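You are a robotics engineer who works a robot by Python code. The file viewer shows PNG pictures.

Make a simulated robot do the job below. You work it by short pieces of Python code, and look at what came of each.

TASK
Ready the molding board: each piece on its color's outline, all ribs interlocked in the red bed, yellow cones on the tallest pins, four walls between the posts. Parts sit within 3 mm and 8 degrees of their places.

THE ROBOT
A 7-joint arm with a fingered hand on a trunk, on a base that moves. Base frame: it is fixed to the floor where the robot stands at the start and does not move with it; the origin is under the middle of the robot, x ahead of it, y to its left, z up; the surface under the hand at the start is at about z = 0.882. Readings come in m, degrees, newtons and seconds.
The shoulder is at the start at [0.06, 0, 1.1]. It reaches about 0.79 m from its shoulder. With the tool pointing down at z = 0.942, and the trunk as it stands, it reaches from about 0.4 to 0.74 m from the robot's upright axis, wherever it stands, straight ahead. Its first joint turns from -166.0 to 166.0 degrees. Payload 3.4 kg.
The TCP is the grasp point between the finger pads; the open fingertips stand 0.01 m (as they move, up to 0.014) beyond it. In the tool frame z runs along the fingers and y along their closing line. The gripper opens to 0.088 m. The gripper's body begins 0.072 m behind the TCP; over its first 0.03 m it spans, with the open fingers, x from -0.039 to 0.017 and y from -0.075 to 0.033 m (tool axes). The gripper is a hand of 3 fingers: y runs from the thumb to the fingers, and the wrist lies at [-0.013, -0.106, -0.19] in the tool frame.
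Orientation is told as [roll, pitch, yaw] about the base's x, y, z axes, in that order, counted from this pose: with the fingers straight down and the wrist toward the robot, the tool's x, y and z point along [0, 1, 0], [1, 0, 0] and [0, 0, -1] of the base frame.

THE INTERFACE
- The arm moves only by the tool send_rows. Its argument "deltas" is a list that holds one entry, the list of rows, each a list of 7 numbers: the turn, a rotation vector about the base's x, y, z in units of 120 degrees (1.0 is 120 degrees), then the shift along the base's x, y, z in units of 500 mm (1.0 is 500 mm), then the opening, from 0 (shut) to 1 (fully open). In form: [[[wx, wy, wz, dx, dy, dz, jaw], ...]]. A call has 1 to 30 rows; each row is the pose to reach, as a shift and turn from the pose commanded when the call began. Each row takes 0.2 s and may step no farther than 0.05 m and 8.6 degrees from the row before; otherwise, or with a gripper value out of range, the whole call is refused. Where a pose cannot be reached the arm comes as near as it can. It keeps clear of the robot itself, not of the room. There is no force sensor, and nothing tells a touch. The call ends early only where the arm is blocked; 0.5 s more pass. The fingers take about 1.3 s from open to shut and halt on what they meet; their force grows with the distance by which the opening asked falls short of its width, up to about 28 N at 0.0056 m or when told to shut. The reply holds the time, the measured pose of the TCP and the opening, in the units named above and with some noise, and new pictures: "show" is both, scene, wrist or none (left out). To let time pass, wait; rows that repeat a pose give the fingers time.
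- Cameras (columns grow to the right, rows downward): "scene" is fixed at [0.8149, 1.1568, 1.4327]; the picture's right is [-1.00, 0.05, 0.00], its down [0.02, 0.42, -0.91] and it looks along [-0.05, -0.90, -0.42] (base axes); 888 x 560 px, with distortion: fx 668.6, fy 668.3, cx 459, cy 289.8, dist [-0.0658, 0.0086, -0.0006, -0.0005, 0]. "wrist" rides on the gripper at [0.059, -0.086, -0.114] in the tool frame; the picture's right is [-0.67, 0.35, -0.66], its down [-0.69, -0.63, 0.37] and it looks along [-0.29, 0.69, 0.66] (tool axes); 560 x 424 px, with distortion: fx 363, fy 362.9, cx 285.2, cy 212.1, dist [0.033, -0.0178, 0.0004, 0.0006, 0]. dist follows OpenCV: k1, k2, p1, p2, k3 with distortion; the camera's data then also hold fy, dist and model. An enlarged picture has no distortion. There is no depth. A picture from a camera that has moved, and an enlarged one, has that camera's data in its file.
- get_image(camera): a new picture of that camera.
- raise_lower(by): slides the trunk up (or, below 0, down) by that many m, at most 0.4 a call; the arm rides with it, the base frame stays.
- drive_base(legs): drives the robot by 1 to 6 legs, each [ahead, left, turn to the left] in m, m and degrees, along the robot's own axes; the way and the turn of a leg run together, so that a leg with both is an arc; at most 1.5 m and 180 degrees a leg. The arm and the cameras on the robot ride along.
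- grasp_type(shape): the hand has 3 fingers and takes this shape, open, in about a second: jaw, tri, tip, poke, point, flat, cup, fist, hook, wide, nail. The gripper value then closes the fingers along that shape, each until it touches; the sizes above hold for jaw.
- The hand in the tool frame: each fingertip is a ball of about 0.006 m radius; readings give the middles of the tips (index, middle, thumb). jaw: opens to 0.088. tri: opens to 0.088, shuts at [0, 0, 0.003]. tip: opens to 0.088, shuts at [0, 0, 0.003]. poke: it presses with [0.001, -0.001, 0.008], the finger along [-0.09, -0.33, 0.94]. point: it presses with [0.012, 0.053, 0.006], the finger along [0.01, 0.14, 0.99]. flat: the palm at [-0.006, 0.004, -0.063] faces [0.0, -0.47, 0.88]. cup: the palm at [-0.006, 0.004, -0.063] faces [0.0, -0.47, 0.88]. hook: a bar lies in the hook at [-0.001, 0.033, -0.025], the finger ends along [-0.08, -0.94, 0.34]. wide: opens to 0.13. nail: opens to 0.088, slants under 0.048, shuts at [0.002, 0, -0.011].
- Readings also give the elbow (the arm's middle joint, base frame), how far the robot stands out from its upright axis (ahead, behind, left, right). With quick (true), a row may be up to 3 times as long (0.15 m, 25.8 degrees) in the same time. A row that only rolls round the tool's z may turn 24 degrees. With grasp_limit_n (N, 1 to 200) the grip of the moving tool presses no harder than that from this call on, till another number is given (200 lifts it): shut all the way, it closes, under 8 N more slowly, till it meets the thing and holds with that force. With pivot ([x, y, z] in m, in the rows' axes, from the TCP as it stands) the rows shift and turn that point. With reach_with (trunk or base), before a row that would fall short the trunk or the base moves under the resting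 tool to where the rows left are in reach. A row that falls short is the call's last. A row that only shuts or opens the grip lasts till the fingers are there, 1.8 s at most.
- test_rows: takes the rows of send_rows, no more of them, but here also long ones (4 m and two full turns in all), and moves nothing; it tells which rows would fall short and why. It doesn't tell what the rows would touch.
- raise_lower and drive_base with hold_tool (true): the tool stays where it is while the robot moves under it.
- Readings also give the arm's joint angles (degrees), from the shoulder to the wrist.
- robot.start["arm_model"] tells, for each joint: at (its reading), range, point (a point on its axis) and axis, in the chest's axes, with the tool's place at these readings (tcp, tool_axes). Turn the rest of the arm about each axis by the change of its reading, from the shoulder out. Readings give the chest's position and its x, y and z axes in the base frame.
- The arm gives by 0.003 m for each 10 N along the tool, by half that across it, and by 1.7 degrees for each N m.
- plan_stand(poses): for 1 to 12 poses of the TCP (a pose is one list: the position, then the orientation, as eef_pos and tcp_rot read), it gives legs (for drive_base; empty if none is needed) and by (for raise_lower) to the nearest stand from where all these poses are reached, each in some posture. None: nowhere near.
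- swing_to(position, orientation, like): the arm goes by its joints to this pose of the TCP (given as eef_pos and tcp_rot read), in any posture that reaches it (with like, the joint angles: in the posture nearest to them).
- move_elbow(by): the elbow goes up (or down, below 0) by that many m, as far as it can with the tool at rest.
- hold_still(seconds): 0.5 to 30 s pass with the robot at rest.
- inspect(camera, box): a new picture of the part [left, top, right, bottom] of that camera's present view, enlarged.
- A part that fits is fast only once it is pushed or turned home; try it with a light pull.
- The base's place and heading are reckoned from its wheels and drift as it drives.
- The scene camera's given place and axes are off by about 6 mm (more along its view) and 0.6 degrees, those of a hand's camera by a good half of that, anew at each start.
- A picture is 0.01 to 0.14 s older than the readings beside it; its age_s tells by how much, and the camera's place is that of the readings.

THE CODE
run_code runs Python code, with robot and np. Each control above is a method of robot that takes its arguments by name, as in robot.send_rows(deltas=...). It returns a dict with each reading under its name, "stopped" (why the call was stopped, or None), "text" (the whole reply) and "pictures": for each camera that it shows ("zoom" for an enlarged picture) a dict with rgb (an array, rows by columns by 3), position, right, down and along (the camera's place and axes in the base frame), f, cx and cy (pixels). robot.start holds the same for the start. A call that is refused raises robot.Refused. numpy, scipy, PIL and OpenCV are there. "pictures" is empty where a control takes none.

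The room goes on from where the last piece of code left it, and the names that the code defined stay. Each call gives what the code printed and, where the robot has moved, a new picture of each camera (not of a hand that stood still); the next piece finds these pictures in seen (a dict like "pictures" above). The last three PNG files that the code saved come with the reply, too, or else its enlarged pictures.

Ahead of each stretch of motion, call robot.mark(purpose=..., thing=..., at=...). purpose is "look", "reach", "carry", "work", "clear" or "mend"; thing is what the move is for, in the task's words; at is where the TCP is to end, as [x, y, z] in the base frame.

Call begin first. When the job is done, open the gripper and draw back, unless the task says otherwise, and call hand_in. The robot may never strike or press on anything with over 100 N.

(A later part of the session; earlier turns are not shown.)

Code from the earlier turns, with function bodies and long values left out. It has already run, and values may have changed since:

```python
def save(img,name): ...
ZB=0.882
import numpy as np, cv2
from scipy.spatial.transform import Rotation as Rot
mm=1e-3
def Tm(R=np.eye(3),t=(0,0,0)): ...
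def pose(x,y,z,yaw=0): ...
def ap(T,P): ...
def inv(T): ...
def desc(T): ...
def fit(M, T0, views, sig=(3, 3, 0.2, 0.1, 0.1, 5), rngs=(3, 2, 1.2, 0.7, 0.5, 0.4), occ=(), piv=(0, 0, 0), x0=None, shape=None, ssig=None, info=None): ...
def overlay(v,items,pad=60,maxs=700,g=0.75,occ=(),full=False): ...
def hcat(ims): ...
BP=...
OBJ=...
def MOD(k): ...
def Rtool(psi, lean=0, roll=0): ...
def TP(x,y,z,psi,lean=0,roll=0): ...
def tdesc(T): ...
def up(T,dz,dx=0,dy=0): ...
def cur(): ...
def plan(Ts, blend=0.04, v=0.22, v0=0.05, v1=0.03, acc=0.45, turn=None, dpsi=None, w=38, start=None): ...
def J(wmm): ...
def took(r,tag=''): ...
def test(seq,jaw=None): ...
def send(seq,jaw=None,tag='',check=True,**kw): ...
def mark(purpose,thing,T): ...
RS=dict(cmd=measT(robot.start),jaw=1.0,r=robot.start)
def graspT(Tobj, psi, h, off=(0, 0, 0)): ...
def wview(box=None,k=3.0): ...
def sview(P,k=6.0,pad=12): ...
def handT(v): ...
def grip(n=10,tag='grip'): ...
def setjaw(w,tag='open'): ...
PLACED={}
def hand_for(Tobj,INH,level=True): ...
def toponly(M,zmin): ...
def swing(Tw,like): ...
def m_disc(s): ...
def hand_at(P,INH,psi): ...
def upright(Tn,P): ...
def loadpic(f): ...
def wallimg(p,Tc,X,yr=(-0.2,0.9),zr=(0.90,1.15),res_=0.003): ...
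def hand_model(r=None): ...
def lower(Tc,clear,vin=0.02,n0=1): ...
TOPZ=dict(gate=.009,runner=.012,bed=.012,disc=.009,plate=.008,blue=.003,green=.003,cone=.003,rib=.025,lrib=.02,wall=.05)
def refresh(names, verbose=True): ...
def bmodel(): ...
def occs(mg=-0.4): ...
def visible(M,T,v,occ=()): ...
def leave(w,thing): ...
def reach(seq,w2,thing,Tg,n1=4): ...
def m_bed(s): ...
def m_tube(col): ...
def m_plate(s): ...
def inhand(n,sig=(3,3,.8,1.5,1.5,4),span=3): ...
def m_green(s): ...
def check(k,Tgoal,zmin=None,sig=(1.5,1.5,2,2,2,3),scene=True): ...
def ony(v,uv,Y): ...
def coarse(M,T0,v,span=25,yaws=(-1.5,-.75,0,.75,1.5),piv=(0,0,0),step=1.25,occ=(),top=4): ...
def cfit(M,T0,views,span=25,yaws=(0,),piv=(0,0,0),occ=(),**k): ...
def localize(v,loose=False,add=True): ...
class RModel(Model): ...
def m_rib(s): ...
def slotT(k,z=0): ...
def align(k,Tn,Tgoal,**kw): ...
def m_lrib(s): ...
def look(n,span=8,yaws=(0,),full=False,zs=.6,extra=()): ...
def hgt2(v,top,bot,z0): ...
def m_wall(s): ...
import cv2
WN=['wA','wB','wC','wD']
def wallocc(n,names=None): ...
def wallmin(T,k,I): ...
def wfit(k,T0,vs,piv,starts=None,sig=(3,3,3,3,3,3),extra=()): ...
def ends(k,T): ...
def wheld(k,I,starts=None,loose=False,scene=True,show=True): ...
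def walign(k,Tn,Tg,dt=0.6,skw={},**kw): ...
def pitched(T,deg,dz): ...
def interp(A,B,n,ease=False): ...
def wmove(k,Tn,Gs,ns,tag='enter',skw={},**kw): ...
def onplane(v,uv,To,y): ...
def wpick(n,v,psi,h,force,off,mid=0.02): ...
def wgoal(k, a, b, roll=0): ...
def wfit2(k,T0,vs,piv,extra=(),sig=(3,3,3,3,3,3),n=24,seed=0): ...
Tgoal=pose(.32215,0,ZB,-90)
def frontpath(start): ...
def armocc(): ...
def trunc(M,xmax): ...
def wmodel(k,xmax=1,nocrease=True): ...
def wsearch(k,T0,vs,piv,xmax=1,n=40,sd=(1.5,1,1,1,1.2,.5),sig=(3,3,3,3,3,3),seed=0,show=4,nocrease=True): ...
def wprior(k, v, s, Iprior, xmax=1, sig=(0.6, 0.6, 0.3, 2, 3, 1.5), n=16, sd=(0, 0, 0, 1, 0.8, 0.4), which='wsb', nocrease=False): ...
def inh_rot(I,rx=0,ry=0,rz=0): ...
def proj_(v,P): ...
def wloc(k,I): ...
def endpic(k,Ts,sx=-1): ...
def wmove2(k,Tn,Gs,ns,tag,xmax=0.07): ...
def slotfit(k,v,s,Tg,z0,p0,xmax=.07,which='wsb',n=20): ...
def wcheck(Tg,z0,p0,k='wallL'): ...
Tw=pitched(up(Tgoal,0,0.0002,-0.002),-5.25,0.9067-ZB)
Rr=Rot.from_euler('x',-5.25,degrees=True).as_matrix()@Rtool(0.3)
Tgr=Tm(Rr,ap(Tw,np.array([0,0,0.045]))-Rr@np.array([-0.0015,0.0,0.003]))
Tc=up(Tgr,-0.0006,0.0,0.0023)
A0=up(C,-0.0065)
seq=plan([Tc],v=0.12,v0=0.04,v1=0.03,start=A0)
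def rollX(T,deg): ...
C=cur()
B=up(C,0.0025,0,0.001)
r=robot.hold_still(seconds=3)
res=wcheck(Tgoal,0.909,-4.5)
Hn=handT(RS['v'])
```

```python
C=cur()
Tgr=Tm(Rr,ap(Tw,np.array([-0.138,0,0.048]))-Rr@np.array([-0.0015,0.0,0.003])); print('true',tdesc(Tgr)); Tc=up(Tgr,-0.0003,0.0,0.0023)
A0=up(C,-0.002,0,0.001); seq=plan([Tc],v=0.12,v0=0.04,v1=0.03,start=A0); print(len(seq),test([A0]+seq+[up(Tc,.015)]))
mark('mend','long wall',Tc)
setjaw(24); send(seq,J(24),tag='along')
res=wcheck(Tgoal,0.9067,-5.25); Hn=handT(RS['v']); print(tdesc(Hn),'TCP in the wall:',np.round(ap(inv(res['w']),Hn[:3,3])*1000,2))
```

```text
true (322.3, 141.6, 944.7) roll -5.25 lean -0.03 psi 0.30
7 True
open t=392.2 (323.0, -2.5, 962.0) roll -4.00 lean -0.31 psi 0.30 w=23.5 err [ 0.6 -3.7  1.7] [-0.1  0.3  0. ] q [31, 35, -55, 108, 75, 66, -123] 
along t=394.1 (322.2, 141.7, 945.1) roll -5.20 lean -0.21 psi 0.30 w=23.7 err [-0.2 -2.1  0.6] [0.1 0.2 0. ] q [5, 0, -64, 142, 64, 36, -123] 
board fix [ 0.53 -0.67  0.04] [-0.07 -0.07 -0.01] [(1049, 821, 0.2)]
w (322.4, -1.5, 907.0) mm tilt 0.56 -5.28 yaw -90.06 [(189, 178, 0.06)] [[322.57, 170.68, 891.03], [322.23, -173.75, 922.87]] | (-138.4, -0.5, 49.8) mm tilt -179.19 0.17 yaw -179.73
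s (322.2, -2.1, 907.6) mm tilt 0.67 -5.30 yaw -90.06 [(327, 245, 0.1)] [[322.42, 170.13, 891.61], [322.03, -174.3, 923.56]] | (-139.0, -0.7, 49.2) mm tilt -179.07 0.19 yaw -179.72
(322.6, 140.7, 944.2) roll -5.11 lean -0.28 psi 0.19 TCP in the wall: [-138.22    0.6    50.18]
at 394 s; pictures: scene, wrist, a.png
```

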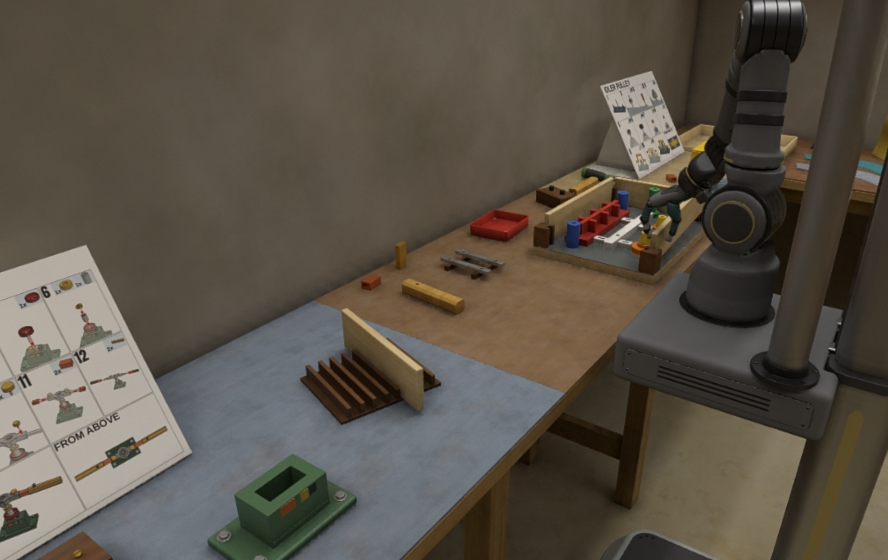

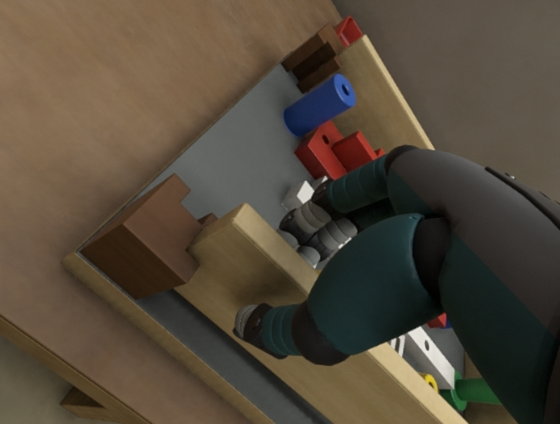

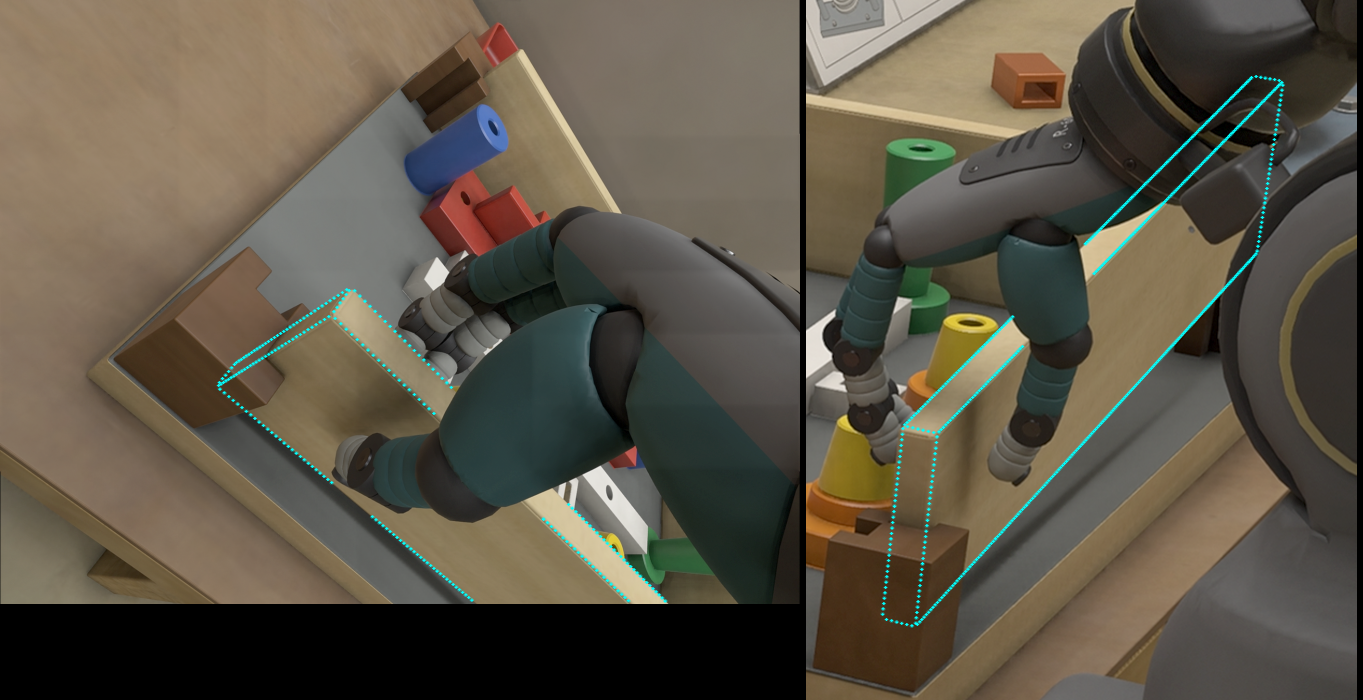

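```python
q0=wview([140,170,280,310],k=5.0)['rgb']
grip(23); C=cur(); Cg=C.copy()
send([up(C,0.002,0,-0.0008),up(C,0.004,0,-0.0016),up(C,0.0055,0,-0.002),up(C,0.007,0,-0.002),up(C,0.008,0,-0.002)],tag='pull'); print('tips',np.round(np.array(RS['r']['fingertips'])*1000,1).tolist())
res=wcheck(Tgoal,0.909,-4.5); Hn=handT(RS['v']); print(tdesc(Hn),'TCP in the wall:',np.round(ap(inv(res['w']),Hn[:3,3])*1000,2))
q1=wview([140,170,280,310],k=5.0)['rgb']; save(hcat([np.clip(x.astype(float)*1.3,0,255).astype(np.uint8) for x in (q0,q1)]),'b.png')
```

```text
grip t=395.7 (322.5, 140.3, 945.2) roll -5.40 lean -0.61 psi 0.10 w=6.2 err [ 0.2 -3.6  0.7] [-0.1  0.6 -0.2] q [4, 0, -64, 142, 64, 36, -122] 
  tips [[7.4, 9.0, 3.5], [-8.1, 10.2, 3.0], [1.0, -9.4, 1.2]]
pull t=397.1 (322.3, 138.4, 952.9) roll -5.30 lean -0.51 psi 0.10 w=5.9 err [ 0.  -3.5  0.4] [-0.   0.5 -0.2] q [5, -3, -63, 142, 59, 35, -118] 
tips [[7.4, 9.0, 3.5], [-8.1, 10.2, 3.0], [1.0, -9.4, 1.2]]
board fix [ 0.49 -1.09 -0.41] [ 0.01 -0.01 -0.08] [(1155, 829, 0.2)]
w (322.2, -1.2, 905.6) mm tilt 0.65 -2.95 yaw -90.04 [(207, 70, 0.22)] [[322.28, 171.52, 896.72], [322.06, -173.92, 914.5]] | (-134.5, -0.3, 58.9) mm tilt -178.77 -2.31 yaw -179.82
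s (322.2, -1.2, 900.8) mm tilt -0.65 0.00 yaw -90.15 [(319, 267, 0.19)] [[322.65, 171.78, 900.77], [321.75, -174.12, 900.76]] | (-134.0, -0.2, 63.7) mm tilt 179.92 -5.26 yaw -179.74
(322.7, 138.1, 951.9) roll -5.25 lean -0.60 psi 0.11 TCP in the wall: [-136.78    1.05   53.4 ]
at 397 s; pictures: scene, wrist, a.png, b.png
```

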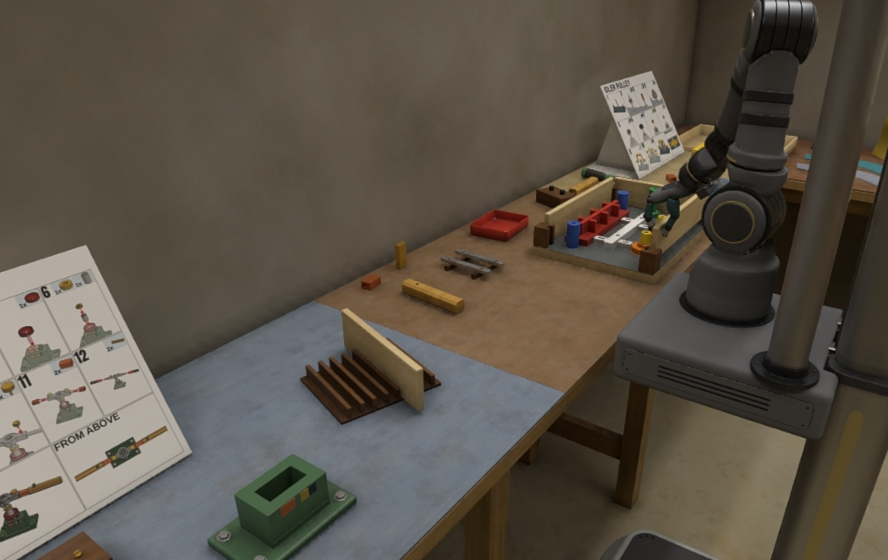

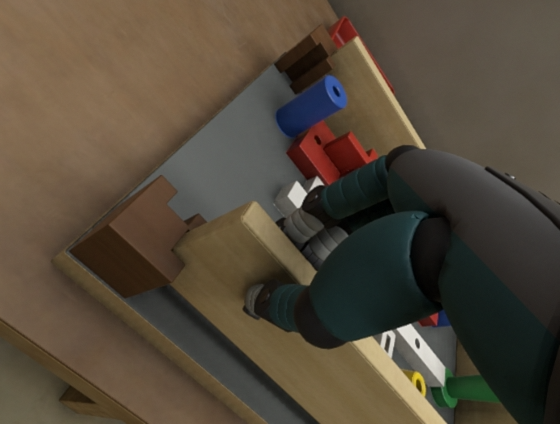

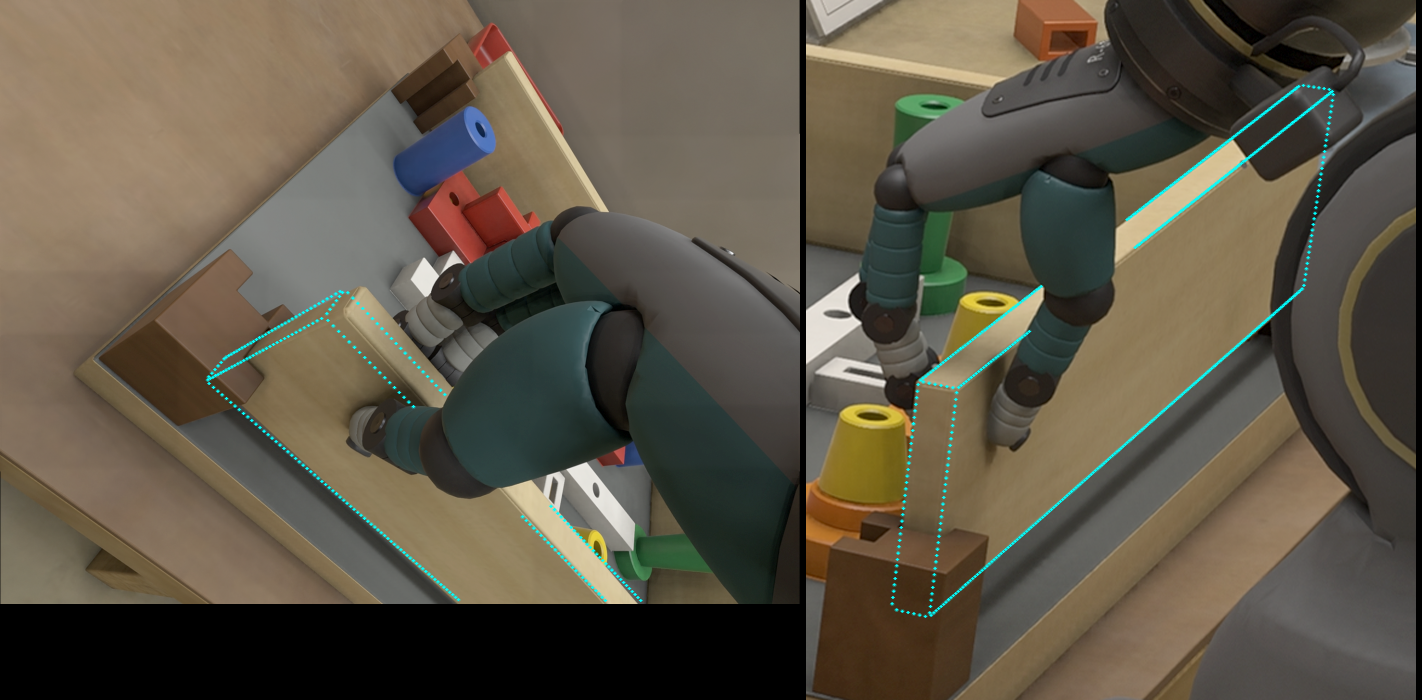

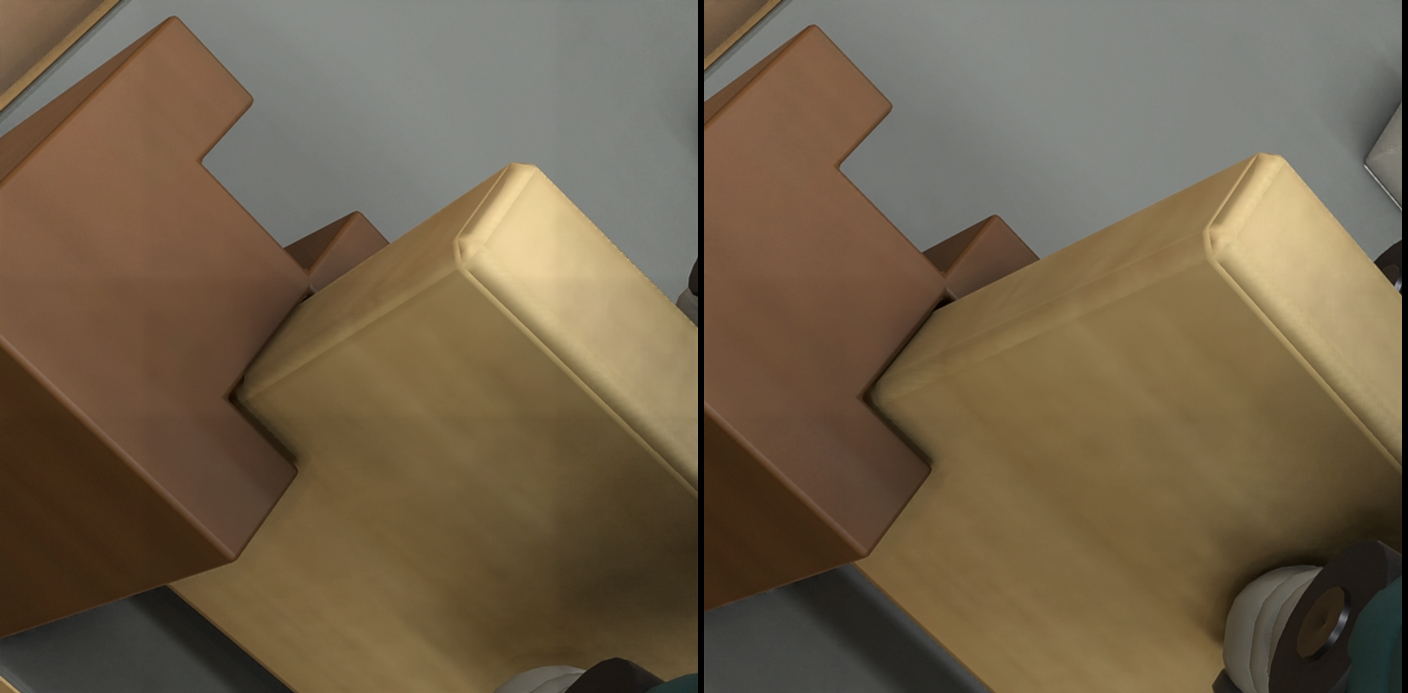

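```python
res=wcheck(Tgoal,0.9005,0.0); Hn=handT(RS['v']); print(tdesc(Hn),'TCP in the wall:',np.round(ap(inv(res['w']),Hn[:3,3])*1000,2))
```

```text
board fix [ 0.48 -1.09 -0.41] [ 0.01 -0.02 -0.08] [(1198, 870, 0.2)]
w (322.2, 0.5, 899.8) mm tilt -1.32 0.36 yaw -90.03 [(216, 206, 0.05)] [[322.3, 173.46, 900.9], [322.14, -172.43, 898.74]] | (-132.3, -0.2, 64.5) mm tilt 179.27 -5.61 yaw -179.86
s (322.2, -0.3, 900.6) mm tilt -0.54 0.27 yaw -90.06 [(320, 278, 0.13)] [[322.42, 172.66, 901.43], [322.07, -173.23, 899.82]] | (-133.2, -0.2, 63.7) mm tilt -179.96 -5.52 yaw -179.83
(322.7, 138.1, 951.9) roll -5.25 lean -0.60 psi 0.11 TCP in the wall: [-137.94   -0.77   51.23]
at 397 s; pictures: a.png
```

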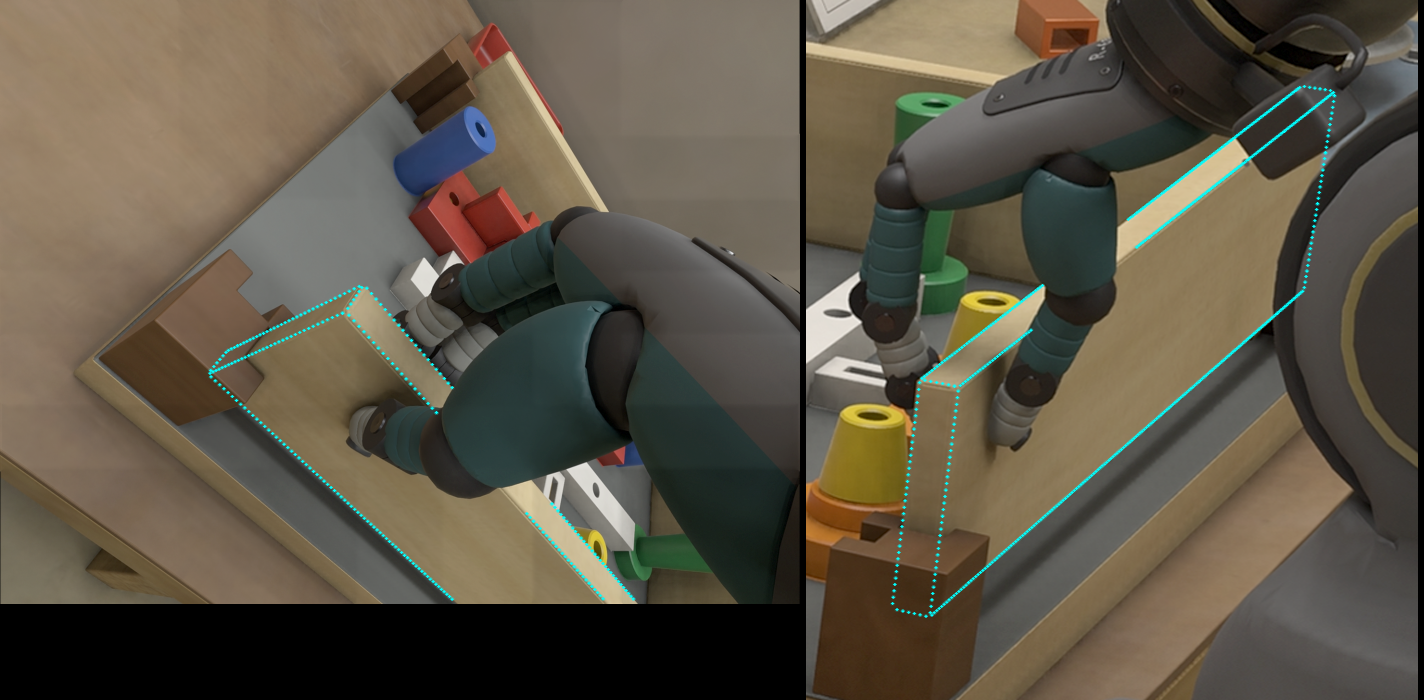

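```python
C=cur(); mark('carry','long wall',up(C,-0.0195))
send([up(C,-0.003),rollX(up(C,-0.008),0.4),rollX(up(C,-0.013),0.8),rollX(up(C,-0.017),1.2),rollX(up(C,-0.0195),1.5)],tag='lower'); print('tips',np.round(np.array(RS['r']['fingertips'])*1000,1).tolist())
res=wcheck(Tgoal,0.883,0.0); Hn=handT(RS['v']); print(tdesc(Hn))
```

```text
lower t=399.2 (322.1, 138.6, 933.7) roll -3.70 lean -0.31 psi 0.30 w=5.8 err [-0.3 -3.3  0.7] [0.1 0.3 0. ] q [3, 9, -67, 141, 72, 43, -128] 
tips [[2.7, 9.3, 2.9], [-10.0, 9.8, 2.9], [0.1, -9.8, 2.5]]
board fix [0.37 0.4  0.86] [ 0.04 -0.11  0.01] [(1173, 937, 0.18)]
w (322.2, -0.0, 883.2) mm tilt 1.04 0.32 yaw -90.03 [(190, 177, 0.07)] [[322.31, 172.95, 884.18], [322.13, -172.95, 882.28]] | (-135.9, -1.0, 58.2) mm tilt -178.60 -3.88 yaw -179.69
s (322.1, 0.6, 880.9) mm tilt -1.04 0.47 yaw -89.95 [(304, 289, 0.08)] [[321.92, 173.52, 882.35], [322.21, -172.36, 879.49]] | (-135.2, -1.1, 60.5) mm tilt 179.33 -4.03 yaw -179.77
(322.9, 139.3, 932.9) roll -3.56 lean -0.39 psi 0.28
at 399 s; pictures: scene, wrist, a.png
```

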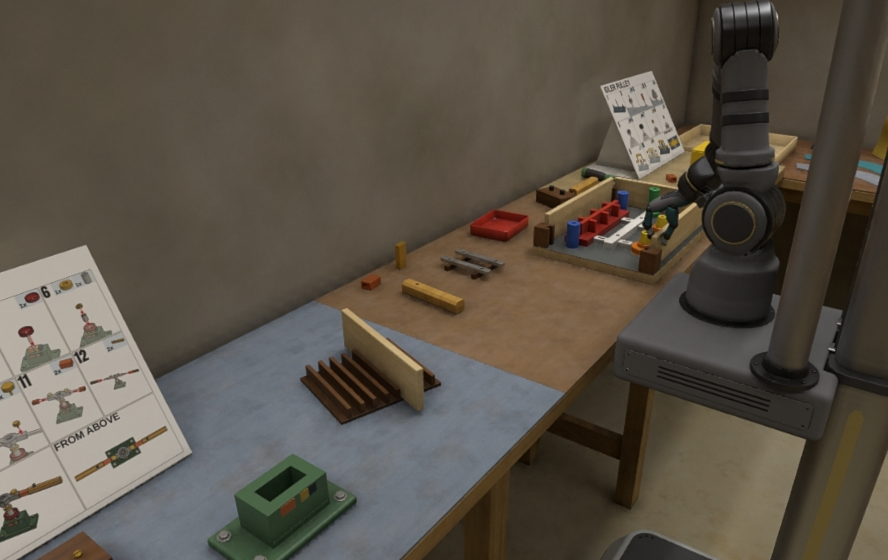

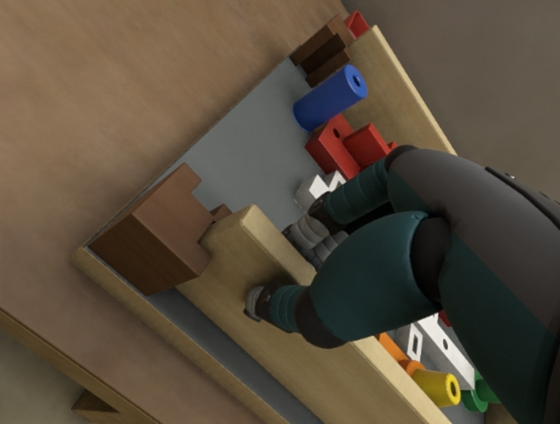

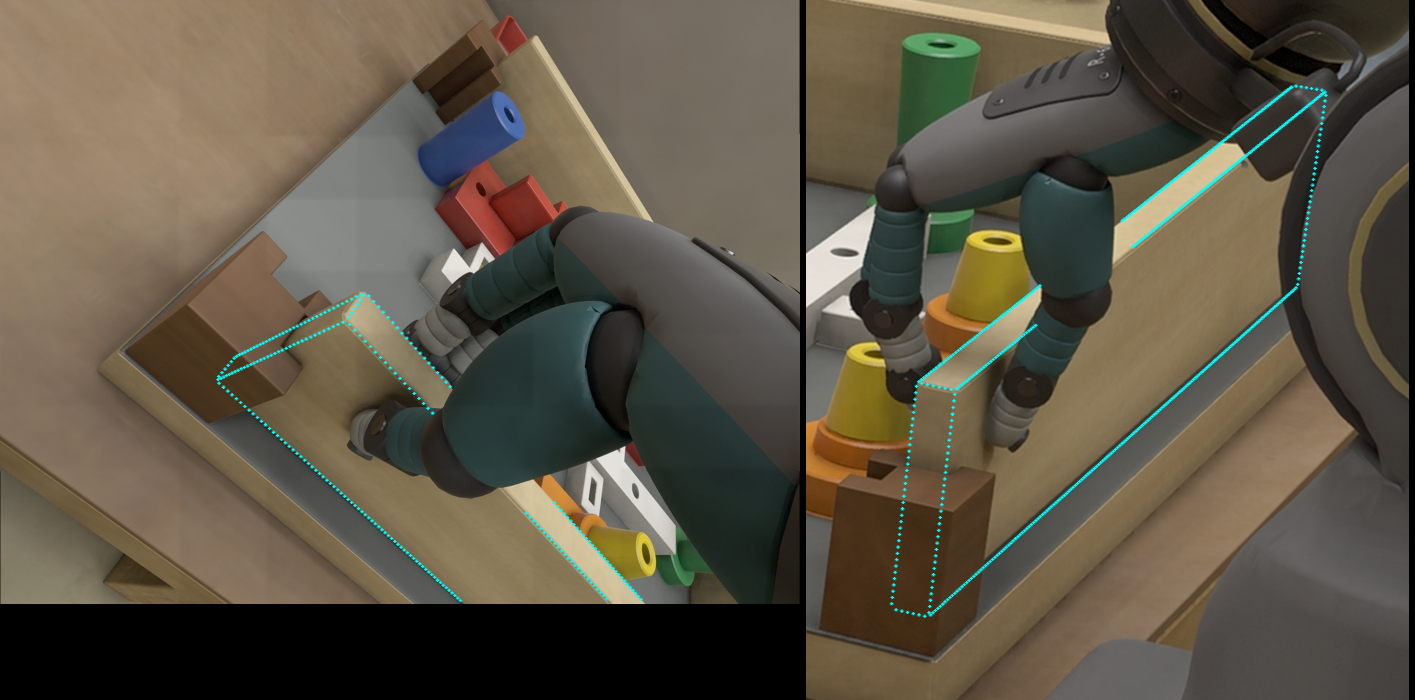

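```python
C=cur(); send([up(C,-0.0022)],tag='lower')
res=wcheck(Tgoal,0.882,0.0)
Tg=graspT(OBJ['wC'][1],71.4,0.050,(0.0006,0,0)); H=up(Tg,0.055)
C=cur(); seq=plan([up(C,0.06),TP(.47,.27,1.0,0),TP(.52,.45,1.0,0),H],blend=0.04,v=0.25,v0=0.06,v1=0.04,turn=(0.05,0.03)); print(len(seq),test(seq))
```

```text
lower t=399.8 (323.0, 139.3, 933.5) roll -3.70 lean -0.31 psi 0.30 w=5.9 err [ 0.7 -2.6  2.7] [0.1 0.3 0. ] q [4, 9, -66, 141, 73, 43, -129] 
board fix [-0.35 -0.71 -0.94] [-0.02 -0.11 -0.07] [(1352, 1087, 0.19)]
w (322.3, 0.1, 882.5) mm tilt 1.07 0.14 yaw -90.05 [(191, 180, 0.06)] [[322.5, 173.07, 882.91], [322.19, -172.83, 882.05]] | (-135.2, -0.7, 57.9) mm tilt -178.69 -3.71 yaw -179.73
s (322.2, -0.6, 883.2) mm tilt 1.09 0.09 yaw -90.10 [(305, 259, 0.1)] [[322.48, 172.35, 883.45], [321.89, -173.55, 882.89]] | (-135.9, -0.9, 57.2) mm tilt -178.68 -3.66 yaw -179.69
18 True
at 400 s; pictures: scene, wrist, a.png
```

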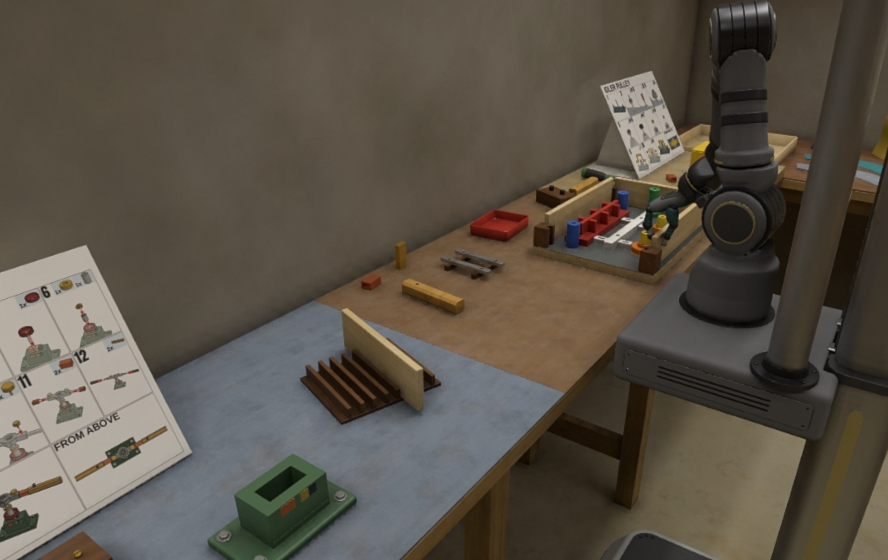

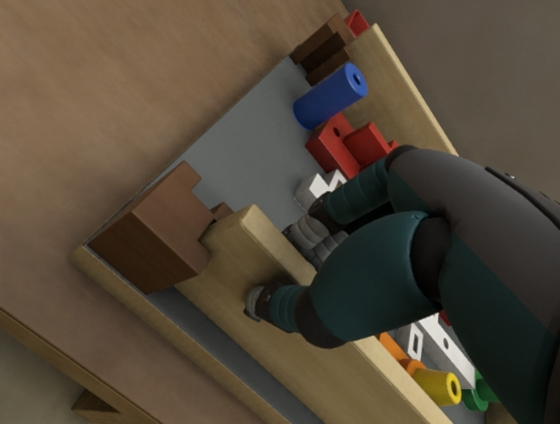

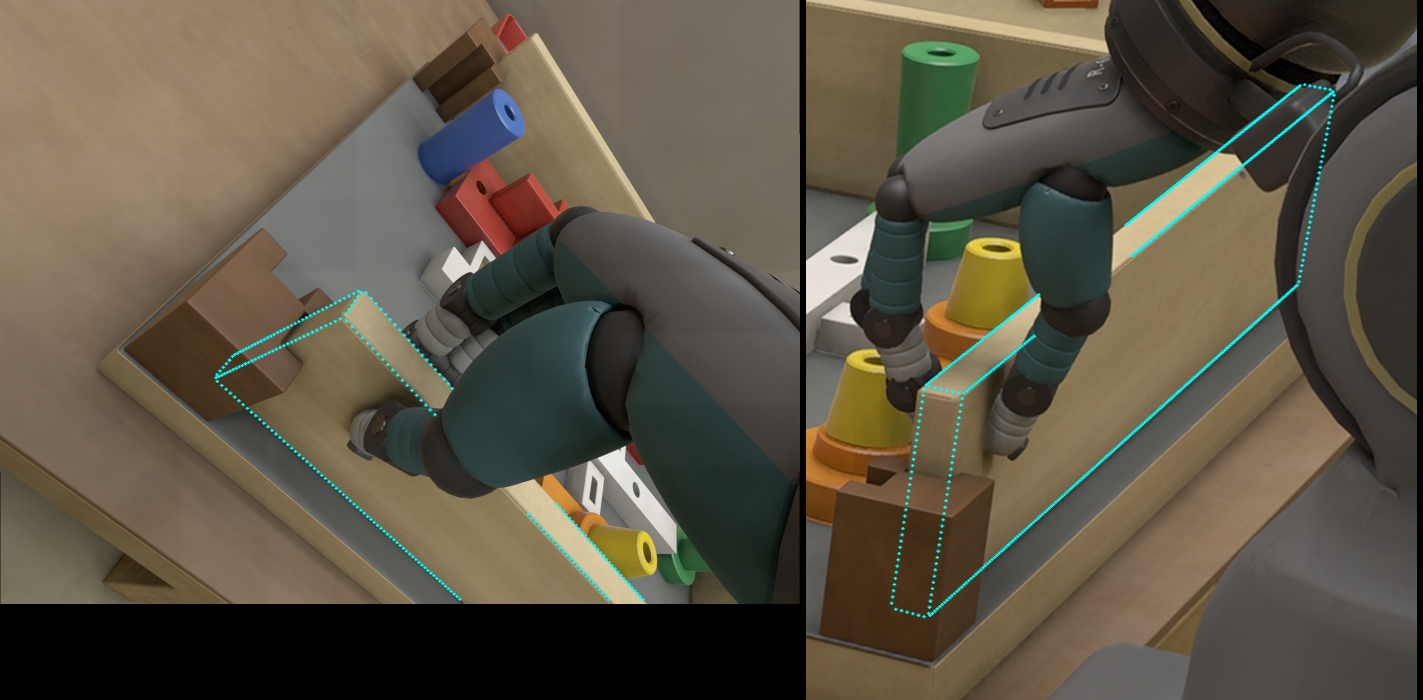

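```python
PLACED['wallF']=('wallL',pose(.32215,0,ZB,-90)); WN.remove('wA')
leave(25,'long wall')
mark('reach','short wall',Tg); send(seq,J(25),tag='hover')
print(np.round(np.array(RS['r']['fingertips'])*1000,1).tolist())
v=look('wC',span=8,yaws=(-.5,0,.5),full=True)
```

```text
open t=401.2 (322.1, 138.6, 931.7) roll -3.80 lean -0.41 psi 0.10 w=24.3 err [-0.2 -3.3  0.9] [-0.   0.4 -0.2] q [4, 9, -66, 141, 73, 43, -129] 
hover t=406.0 (525.0, 769.9, 975.3) roll 0.01 lean -0.40 psi 71.10 w=25.0 err [-1.  -2.5  2.3] [-0.4  0.1 -0.3] q [-45, 39, -13, 80, 47, 38, -64] 
[[5.6, 18.1, 2.8], [-9.7, 17.3, 2.6], [-0.2, -19.2, 3.5]]
wC (524.7, 771.4, 864.8) mm tilt 0.02 -0.01 yaw -18.71 moved [-2.1 -0.2 -0.2] [(306, 200, 0.17)] [0.12 0.16 0.25 0.09 0.09 0.08]
at 406 s; pictures: scene, wrist, a.png
```

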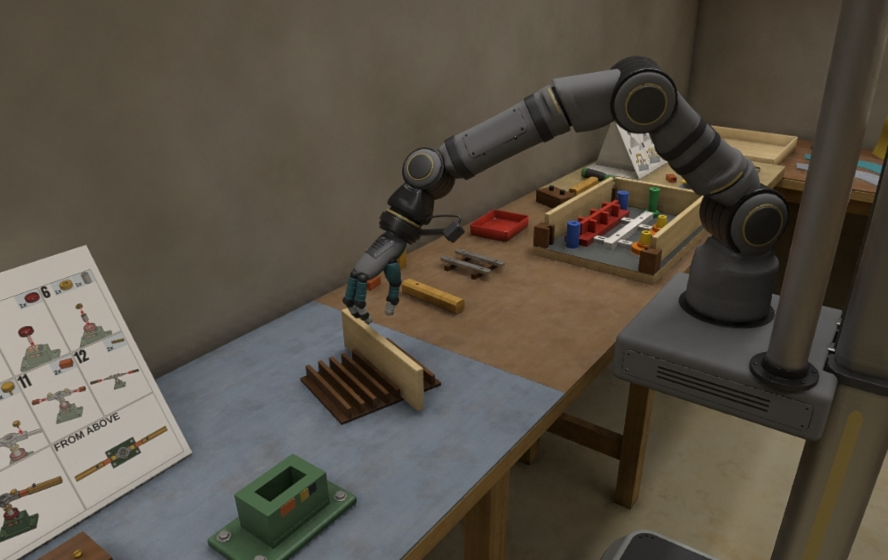

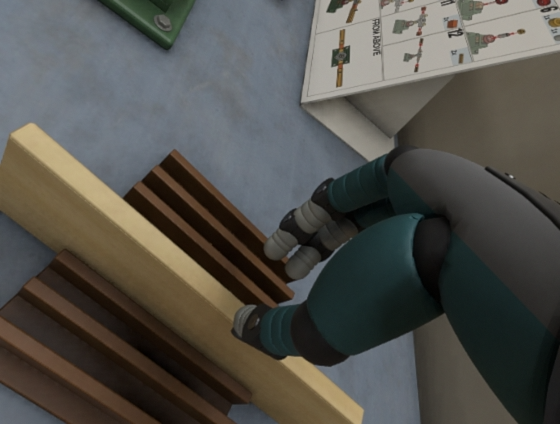

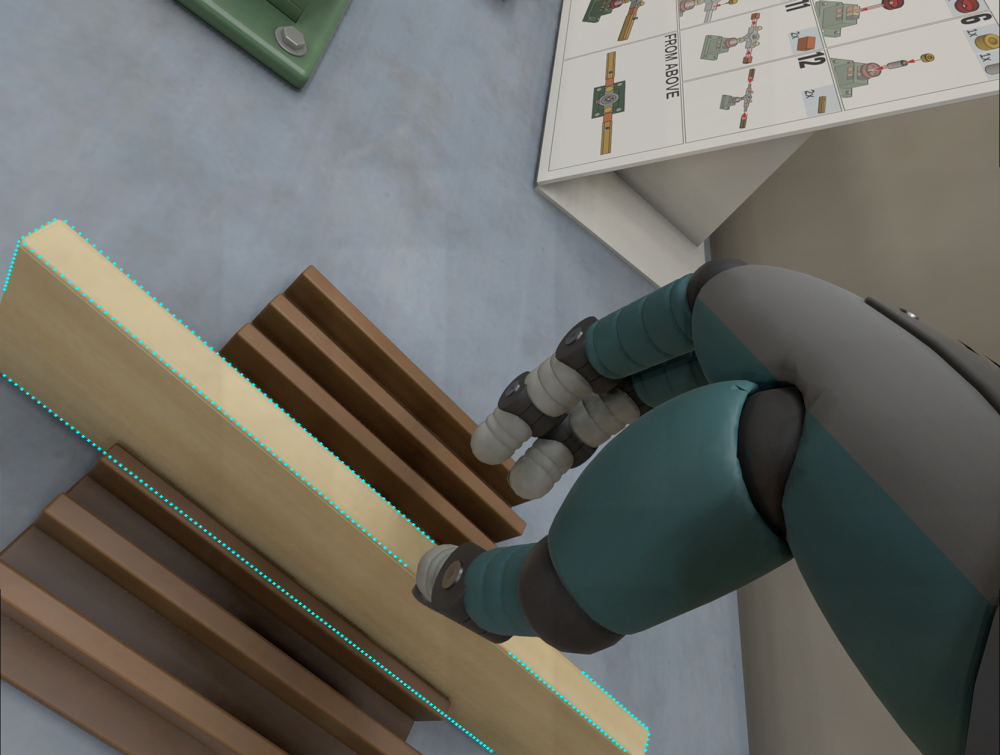

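```python
vC=v; vC['occ']=[(hand_model(),handT(vC),1*mm)]
T1=wsearch('wallS',OBJ['wC'][1],[vC],(0,0,.035),n=20,sd=(1,1,.5,.3,.1,.3),sig=(3,3,.5,.2,.1,1),nocrease=False,show=3); OBJ['wC'][1]=T1
P=np.array([[x,y,z] for x in (.304,.584) for y in (-.2,.2) for z in (.882,.955)]); s=sview(P,k=6.0,pad=4); s['occ']=[(BP,np.eye(4),0)]
for n,(k,T) in PLACED.items():
    oc=[(MOD(kk),TT,0.3*mm) for m,(kk,TT) in PLACED.items() if m!=n]
    try:
        o=fit(toponly(MOD(k),TOPZ[k]),T,[s],sig=(.7,.7,.02,.01,.01,1.5 if k not in('blue','cone','disc','green') else .001),rngs=(1.5,1,.7,.5),occ=oc); print(n,desc(o['T']),o['stats'],np.round(o['x'][:3]/mm,1))
    except RuntimeError: print(n,'hidden')
save(cv2.resize(np.clip(s['rgb'].astype(float)*1.25,0,255).astype(np.uint8),None,fx=1.2,fy=1.2,interpolation=cv2.INTER_CUBIC),'a.png')
```

```text
(524.8, 771.6, 864.8) mm tilt 0.29 0.07 yaw -18.58 [(306, 229, 0.12)] 106.5 [0.1  0.16 0.27 0.12 0.09 0.07]
   (524.8, 771.6, 864.7) mm tilt 0.25 0.03 yaw -18.59 [(306, 229, 0.12)] 106.0 [0.1  0.15 0.26 0.12 0.09 0.07]
   (524.8, 771.6, 864.7) mm tilt 0.22 0.03 yaw -18.60 [(306, 229, 0.11)] 105.3 [0.1  0.15 0.25 0.12 0.09 0.07]
gB (464.4, -50.7, 882.8) mm tilt -0.00 -0.00 yaw -0.07 [(133, 133, 0.08)] [ 0.1 -0.2  0. ]
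gD (412.6, -29.8, 882.8) mm tilt -0.00 0.00 yaw -0.66 [(155, 155, 0.09)] [ 0.1 -0.3  0. ]
gA (465.5, 99.8, 882.8) mm tilt -0.00 0.00 yaw 0.22 [(135, 135, 0.06)] [ 0.1 -0.3  0. ]
gC (412.6, 90.4, 882.8) mm tilt -0.00 0.00 yaw -0.25 [(160, 160, 0.07)] [ 0.1 -0.3  0. ]
disc (368.1, 89.6, 882.2) mm tilt 0.22 -0.00 yaw -35.18 [(195, 143, 0.21)] [ 0.  -0.1  0. ]
runner (438.9, 1.3, 882.0) mm tilt -0.01 0.11 yaw -0.09 [(334, 326, 0.06)] [ 0.1 -0.2  0. ]
bed (508.8, 19.7, 882.4) mm tilt 0.02 -0.10 yaw 0.26 [(220, 216, 0.09)] [ 0.  -0.1  0. ]
blueR (509.1, -115.3, 882.0) mm tilt 0.00 -0.00 yaw 0.00 [(191, 133, 0.18)] [-0.  -0.1  0. ]
plate (375.7, -30.0, 882.2) mm tilt -0.00 -0.00 yaw -0.13 [(154, 90, 0.18)] [ 0.1 -0.3  0. ]
green (439.2, -141.6, 882.0) mm tilt -0.00 -0.00 yaw 0.00 [(330, 245, 0.21)] [-0.1 -0.4  0. ]
blueL (509.3, 154.8, 882.0) mm tilt 0.00 0.00 yaw 0.00 [(237, 185, 0.18)] [ 0.1 -0.4  0. ]
ribM (509.0, 19.4, 882.0) mm tilt 0.00 0.00 yaw 0.38 [(95, 71, 0.11)] [ 0.1 -0.4  0. ]
ribL (508.9, 84.5, 882.0) mm tilt 0.00 0.00 yaw 0.14 [(94, 59, 0.11)] [ 0.3 -0.2  0. ]
ribR (509.0, -45.6, 882.0) mm tilt 0.00 0.00 yaw 0.45 [(94, 64, 0.12)] [-0.2 -0.3  0. ]
lrib (509.4, 19.9, 898.3) mm tilt -0.01 -0.00 yaw -0.01 [(282, 274, 0.11)] [-0.1  0.1 -0. ]
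coneR (375.9, -30.6, 902.0) mm tilt 0.00 0.00 yaw 0.00 [(130, 88, 0.14)] [ 0.3 -0.4  0. ]
coneL (368.8, 89.3, 902.0) mm tilt 0.00 0.00 yaw 0.00 [(145, 112, 0.16)] [ 0.2 -0.7  0. ]
wallR (444.2, -182.2, 882.0) mm tilt -0.00 -0.00 yaw 179.97 [(244, 108, 0.19)] [-0.2 -0.2  0. ]
wallB (565.5, -0.3, 882.0) mm tilt 0.00 0.00 yaw -90.05 [(368, 359, 0.09)] [-0.6  0.1 -0. ]
wallF (321.9, -0.0, 882.0) mm tilt 0.00 0.00 yaw -90.19 [(368, 333, 0.07)] [-0.2 -0.  -0. ]
at 406 s; pictures: a.png
```

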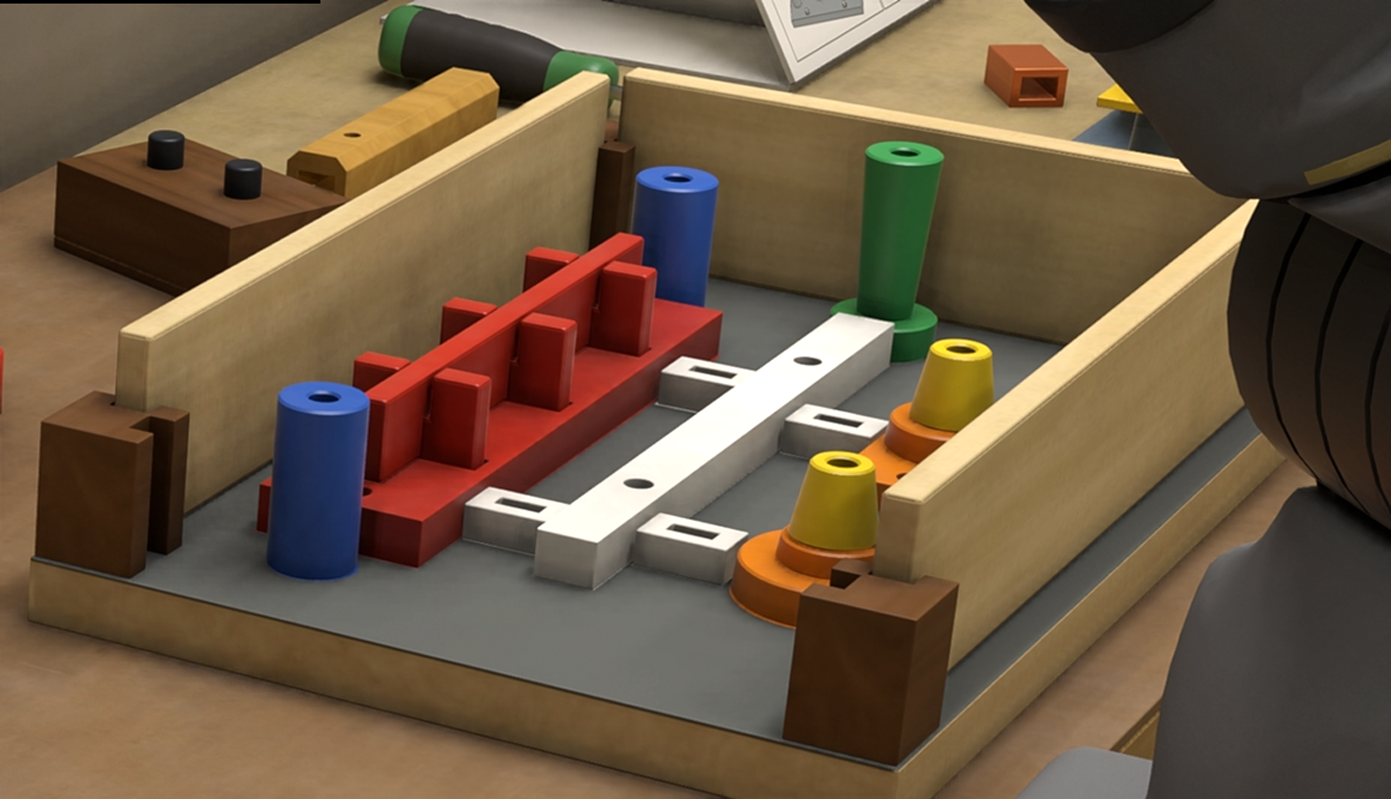

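```python
INH=wpick('wC',vC,71.4,0.046,13,(0.0005,0,0),mid=0.03)
```

```text
down t=407.3 (526.9, 772.1, 915.0) roll -0.09 lean -0.40 psi 71.60 w=25.0 err [ 2.  -2.4  1.5] [-0.4  0.  -0.1] q [-43, 45, -10, 80, 52, 33, -73] 
grip t=408.7 (526.9, 772.1, 914.7) roll -0.09 lean -0.40 psi 71.60 w=7.6 err [ 2.  -2.4  1.2] [-0.4  0.  -0.1] q [-43, 45, -10, 81, 53, 33, -73] 
  tips [[4.6, 10.3, 2.7], [-9.3, 10.2, 4.2], [0.4, -9.4, 2.1]]
   (524.7, 772.1, 865.0) mm tilt -1.96 -0.12 yaw -18.87 [(327, 191, 0.16)] 54.4 [0.27 0.4  0.45 0.3  0.18 0.2 ]
   (525.2, 772.5, 865.0) mm tilt -1.00 -0.36 yaw -18.71 [(328, 105, 0.17)] 38.4 [0.27 0.45 0.46 0.39 0.2  0.14]
   (524.8, 771.7, 864.9) mm tilt -0.45 0.33 yaw -18.97 [(324, 77, 0.17)] 37.5 [0.3  0.66 0.46 0.7  0.2  0.24]
in hand (524.7, 772.1, 865.0) mm tilt -1.96 -0.12 yaw -18.87 | (0.8, -0.7, 49.9) mm tilt 178.59 0.06 yaw -179.37
at 409 s; pictures: scene, wrist, a.png
```

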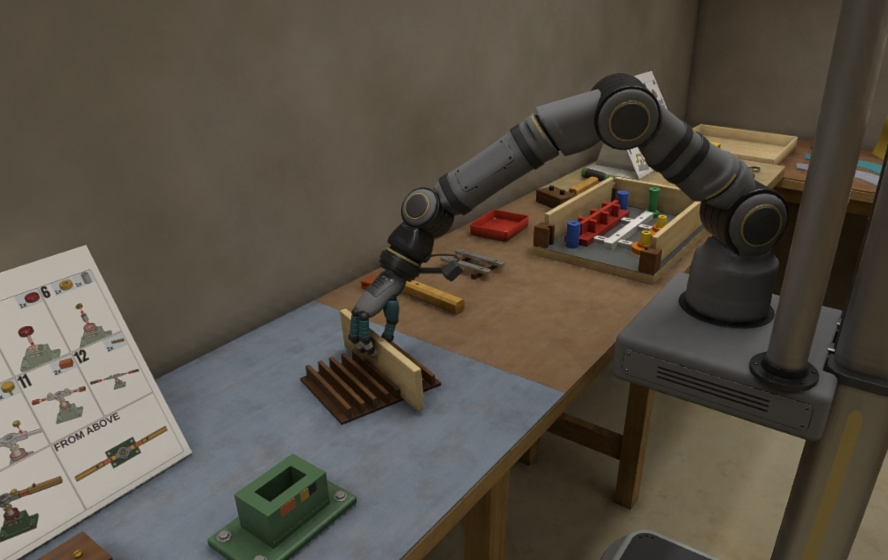

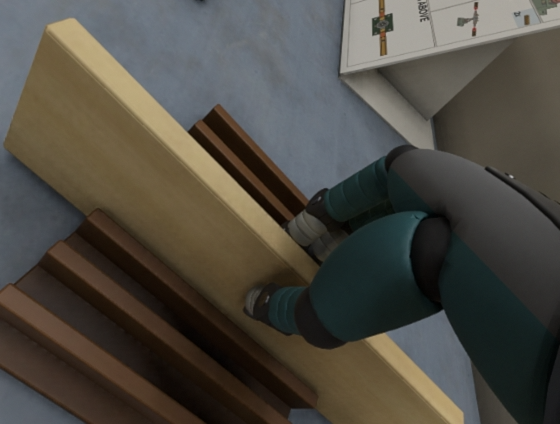

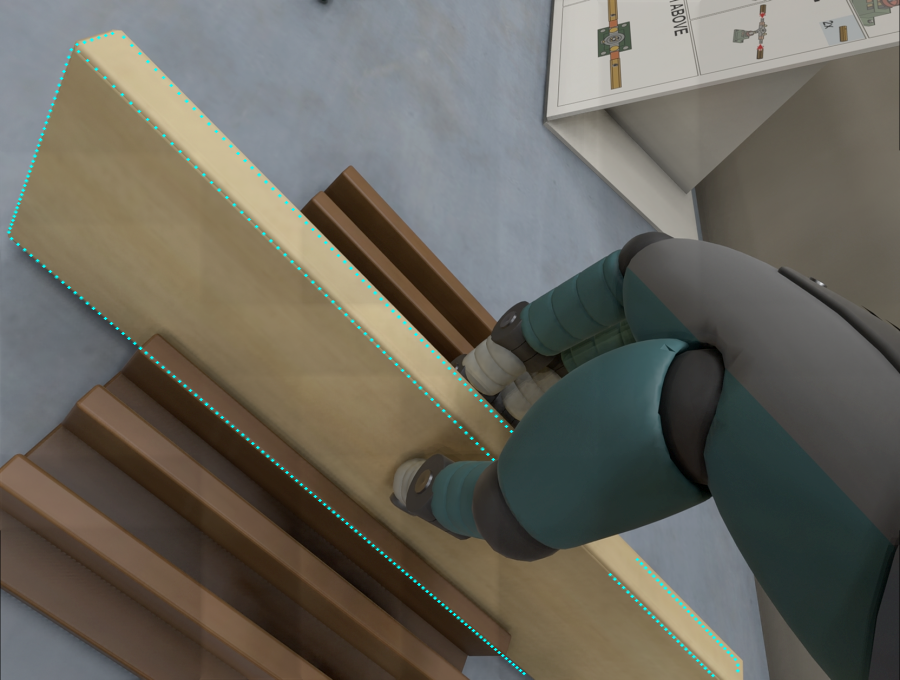

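```python
vg=RS['v']; T1=wsearch('wallS',handT(vg)@INH,[vg],(0,0,.046),n=30,sd=(1,1,1,1,.3,.4),sig=(2,2,1,2,1,1),nocrease=False,show=2); INH=inv(handT(vg))@T1; print(desc(INH))
Tgoal=pose(.444,.18185,ZB,0)
Hh=hand_for(up(Tgoal,0.0447+0.011,0,0.005),INH); C=cur(); zc=C[2,3]+0.090; print(tdesc(Hh))
seq=plan([up(C,0.090),TP(.50,.45,zc,0),up(Hh,zc-Hh[2,3]),Hh],blend=0.035,v=0.22,v0=0.04,v1=0.03,acc=0.3,turn=(0.06,0.06),w=30); print(len(seq),test(seq+[hand_for(Tgoal,INH)]))
for T in seq[:4]+seq[-6:]: print(tdesc(T), np.round(wallmin(T,'wallS',INH)*1000).tolist())
save(overlay(vg,[(MOD('wallS'),T1,(0,255,255))],pad=90,maxs=700,full=True),'a.png')
```

```text
(524.8, 772.0, 865.9) mm tilt -2.44 0.02 yaw -18.54 [(328, 272, 0.06)] 141.6 [0.25 0.55 0.56 0.31 0.13 0.14]
   (524.7, 772.2, 865.6) mm tilt -2.61 -0.06 yaw -18.61 [(329, 278, 0.07)] 141.6 [0.26 0.55 0.57 0.32 0.13 0.16]
(0.6, -0.7, 49.0) mm tilt 178.11 -0.07 yaw -179.70
(444.6, 187.5, 986.7) roll 0.00 lean -0.00 psi 90.30
19 True
(524.9, 774.5, 928.0) roll -0.00 lean 0.00 psi 71.70 [[417.0, 810.0, 879.0], [631.0, 738.0, 879.0]]
(524.9, 774.5, 953.9) roll -0.00 lean 0.00 psi 71.70 [[417.0, 810.0, 905.0], [631.0, 738.0, 905.0]]
(524.5, 769.2, 990.5) roll -0.00 lean 0.00 psi 72.02 [[416.0, 804.0, 942.0], [631.0, 733.0, 941.0]]
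(521.5, 730.4, 1003.6) roll -0.00 lean 0.00 psi 73.02 [[413.0, 763.0, 955.0], [629.0, 696.0, 954.0]]
(469.0, 302.9, 1003.6) roll -0.00 lean 0.00 psi 88.84 [[355.0, 305.0, 955.0], [581.0, 299.0, 954.0]]
(460.5, 262.7, 1003.6) roll -0.00 lean 0.00 psi 89.83 [[347.0, 263.0, 955.0], [573.0, 261.0, 954.0]]
(453.6, 230.1, 1003.6) roll 0.00 lean -0.00 psi 90.30 [[340.0, 229.0, 955.0], [566.0, 229.0, 954.0]]
(448.4, 205.4, 1002.2) roll 0.00 lean -0.00 psi 90.30 [[335.0, 205.0, 953.0], [561.0, 205.0, 953.0]]
(445.3, 190.5, 995.1) roll 0.00 lean -0.00 psi 90.30 [[332.0, 190.0, 946.0], [558.0, 190.0, 946.0]]
(444.6, 187.5, 986.7) roll 0.00 lean -0.00 psi 90.30 [[331.0, 187.0, 938.0], [557.0, 187.0, 938.0]]
at 409 s; pictures: scene, wrist, a.png
```

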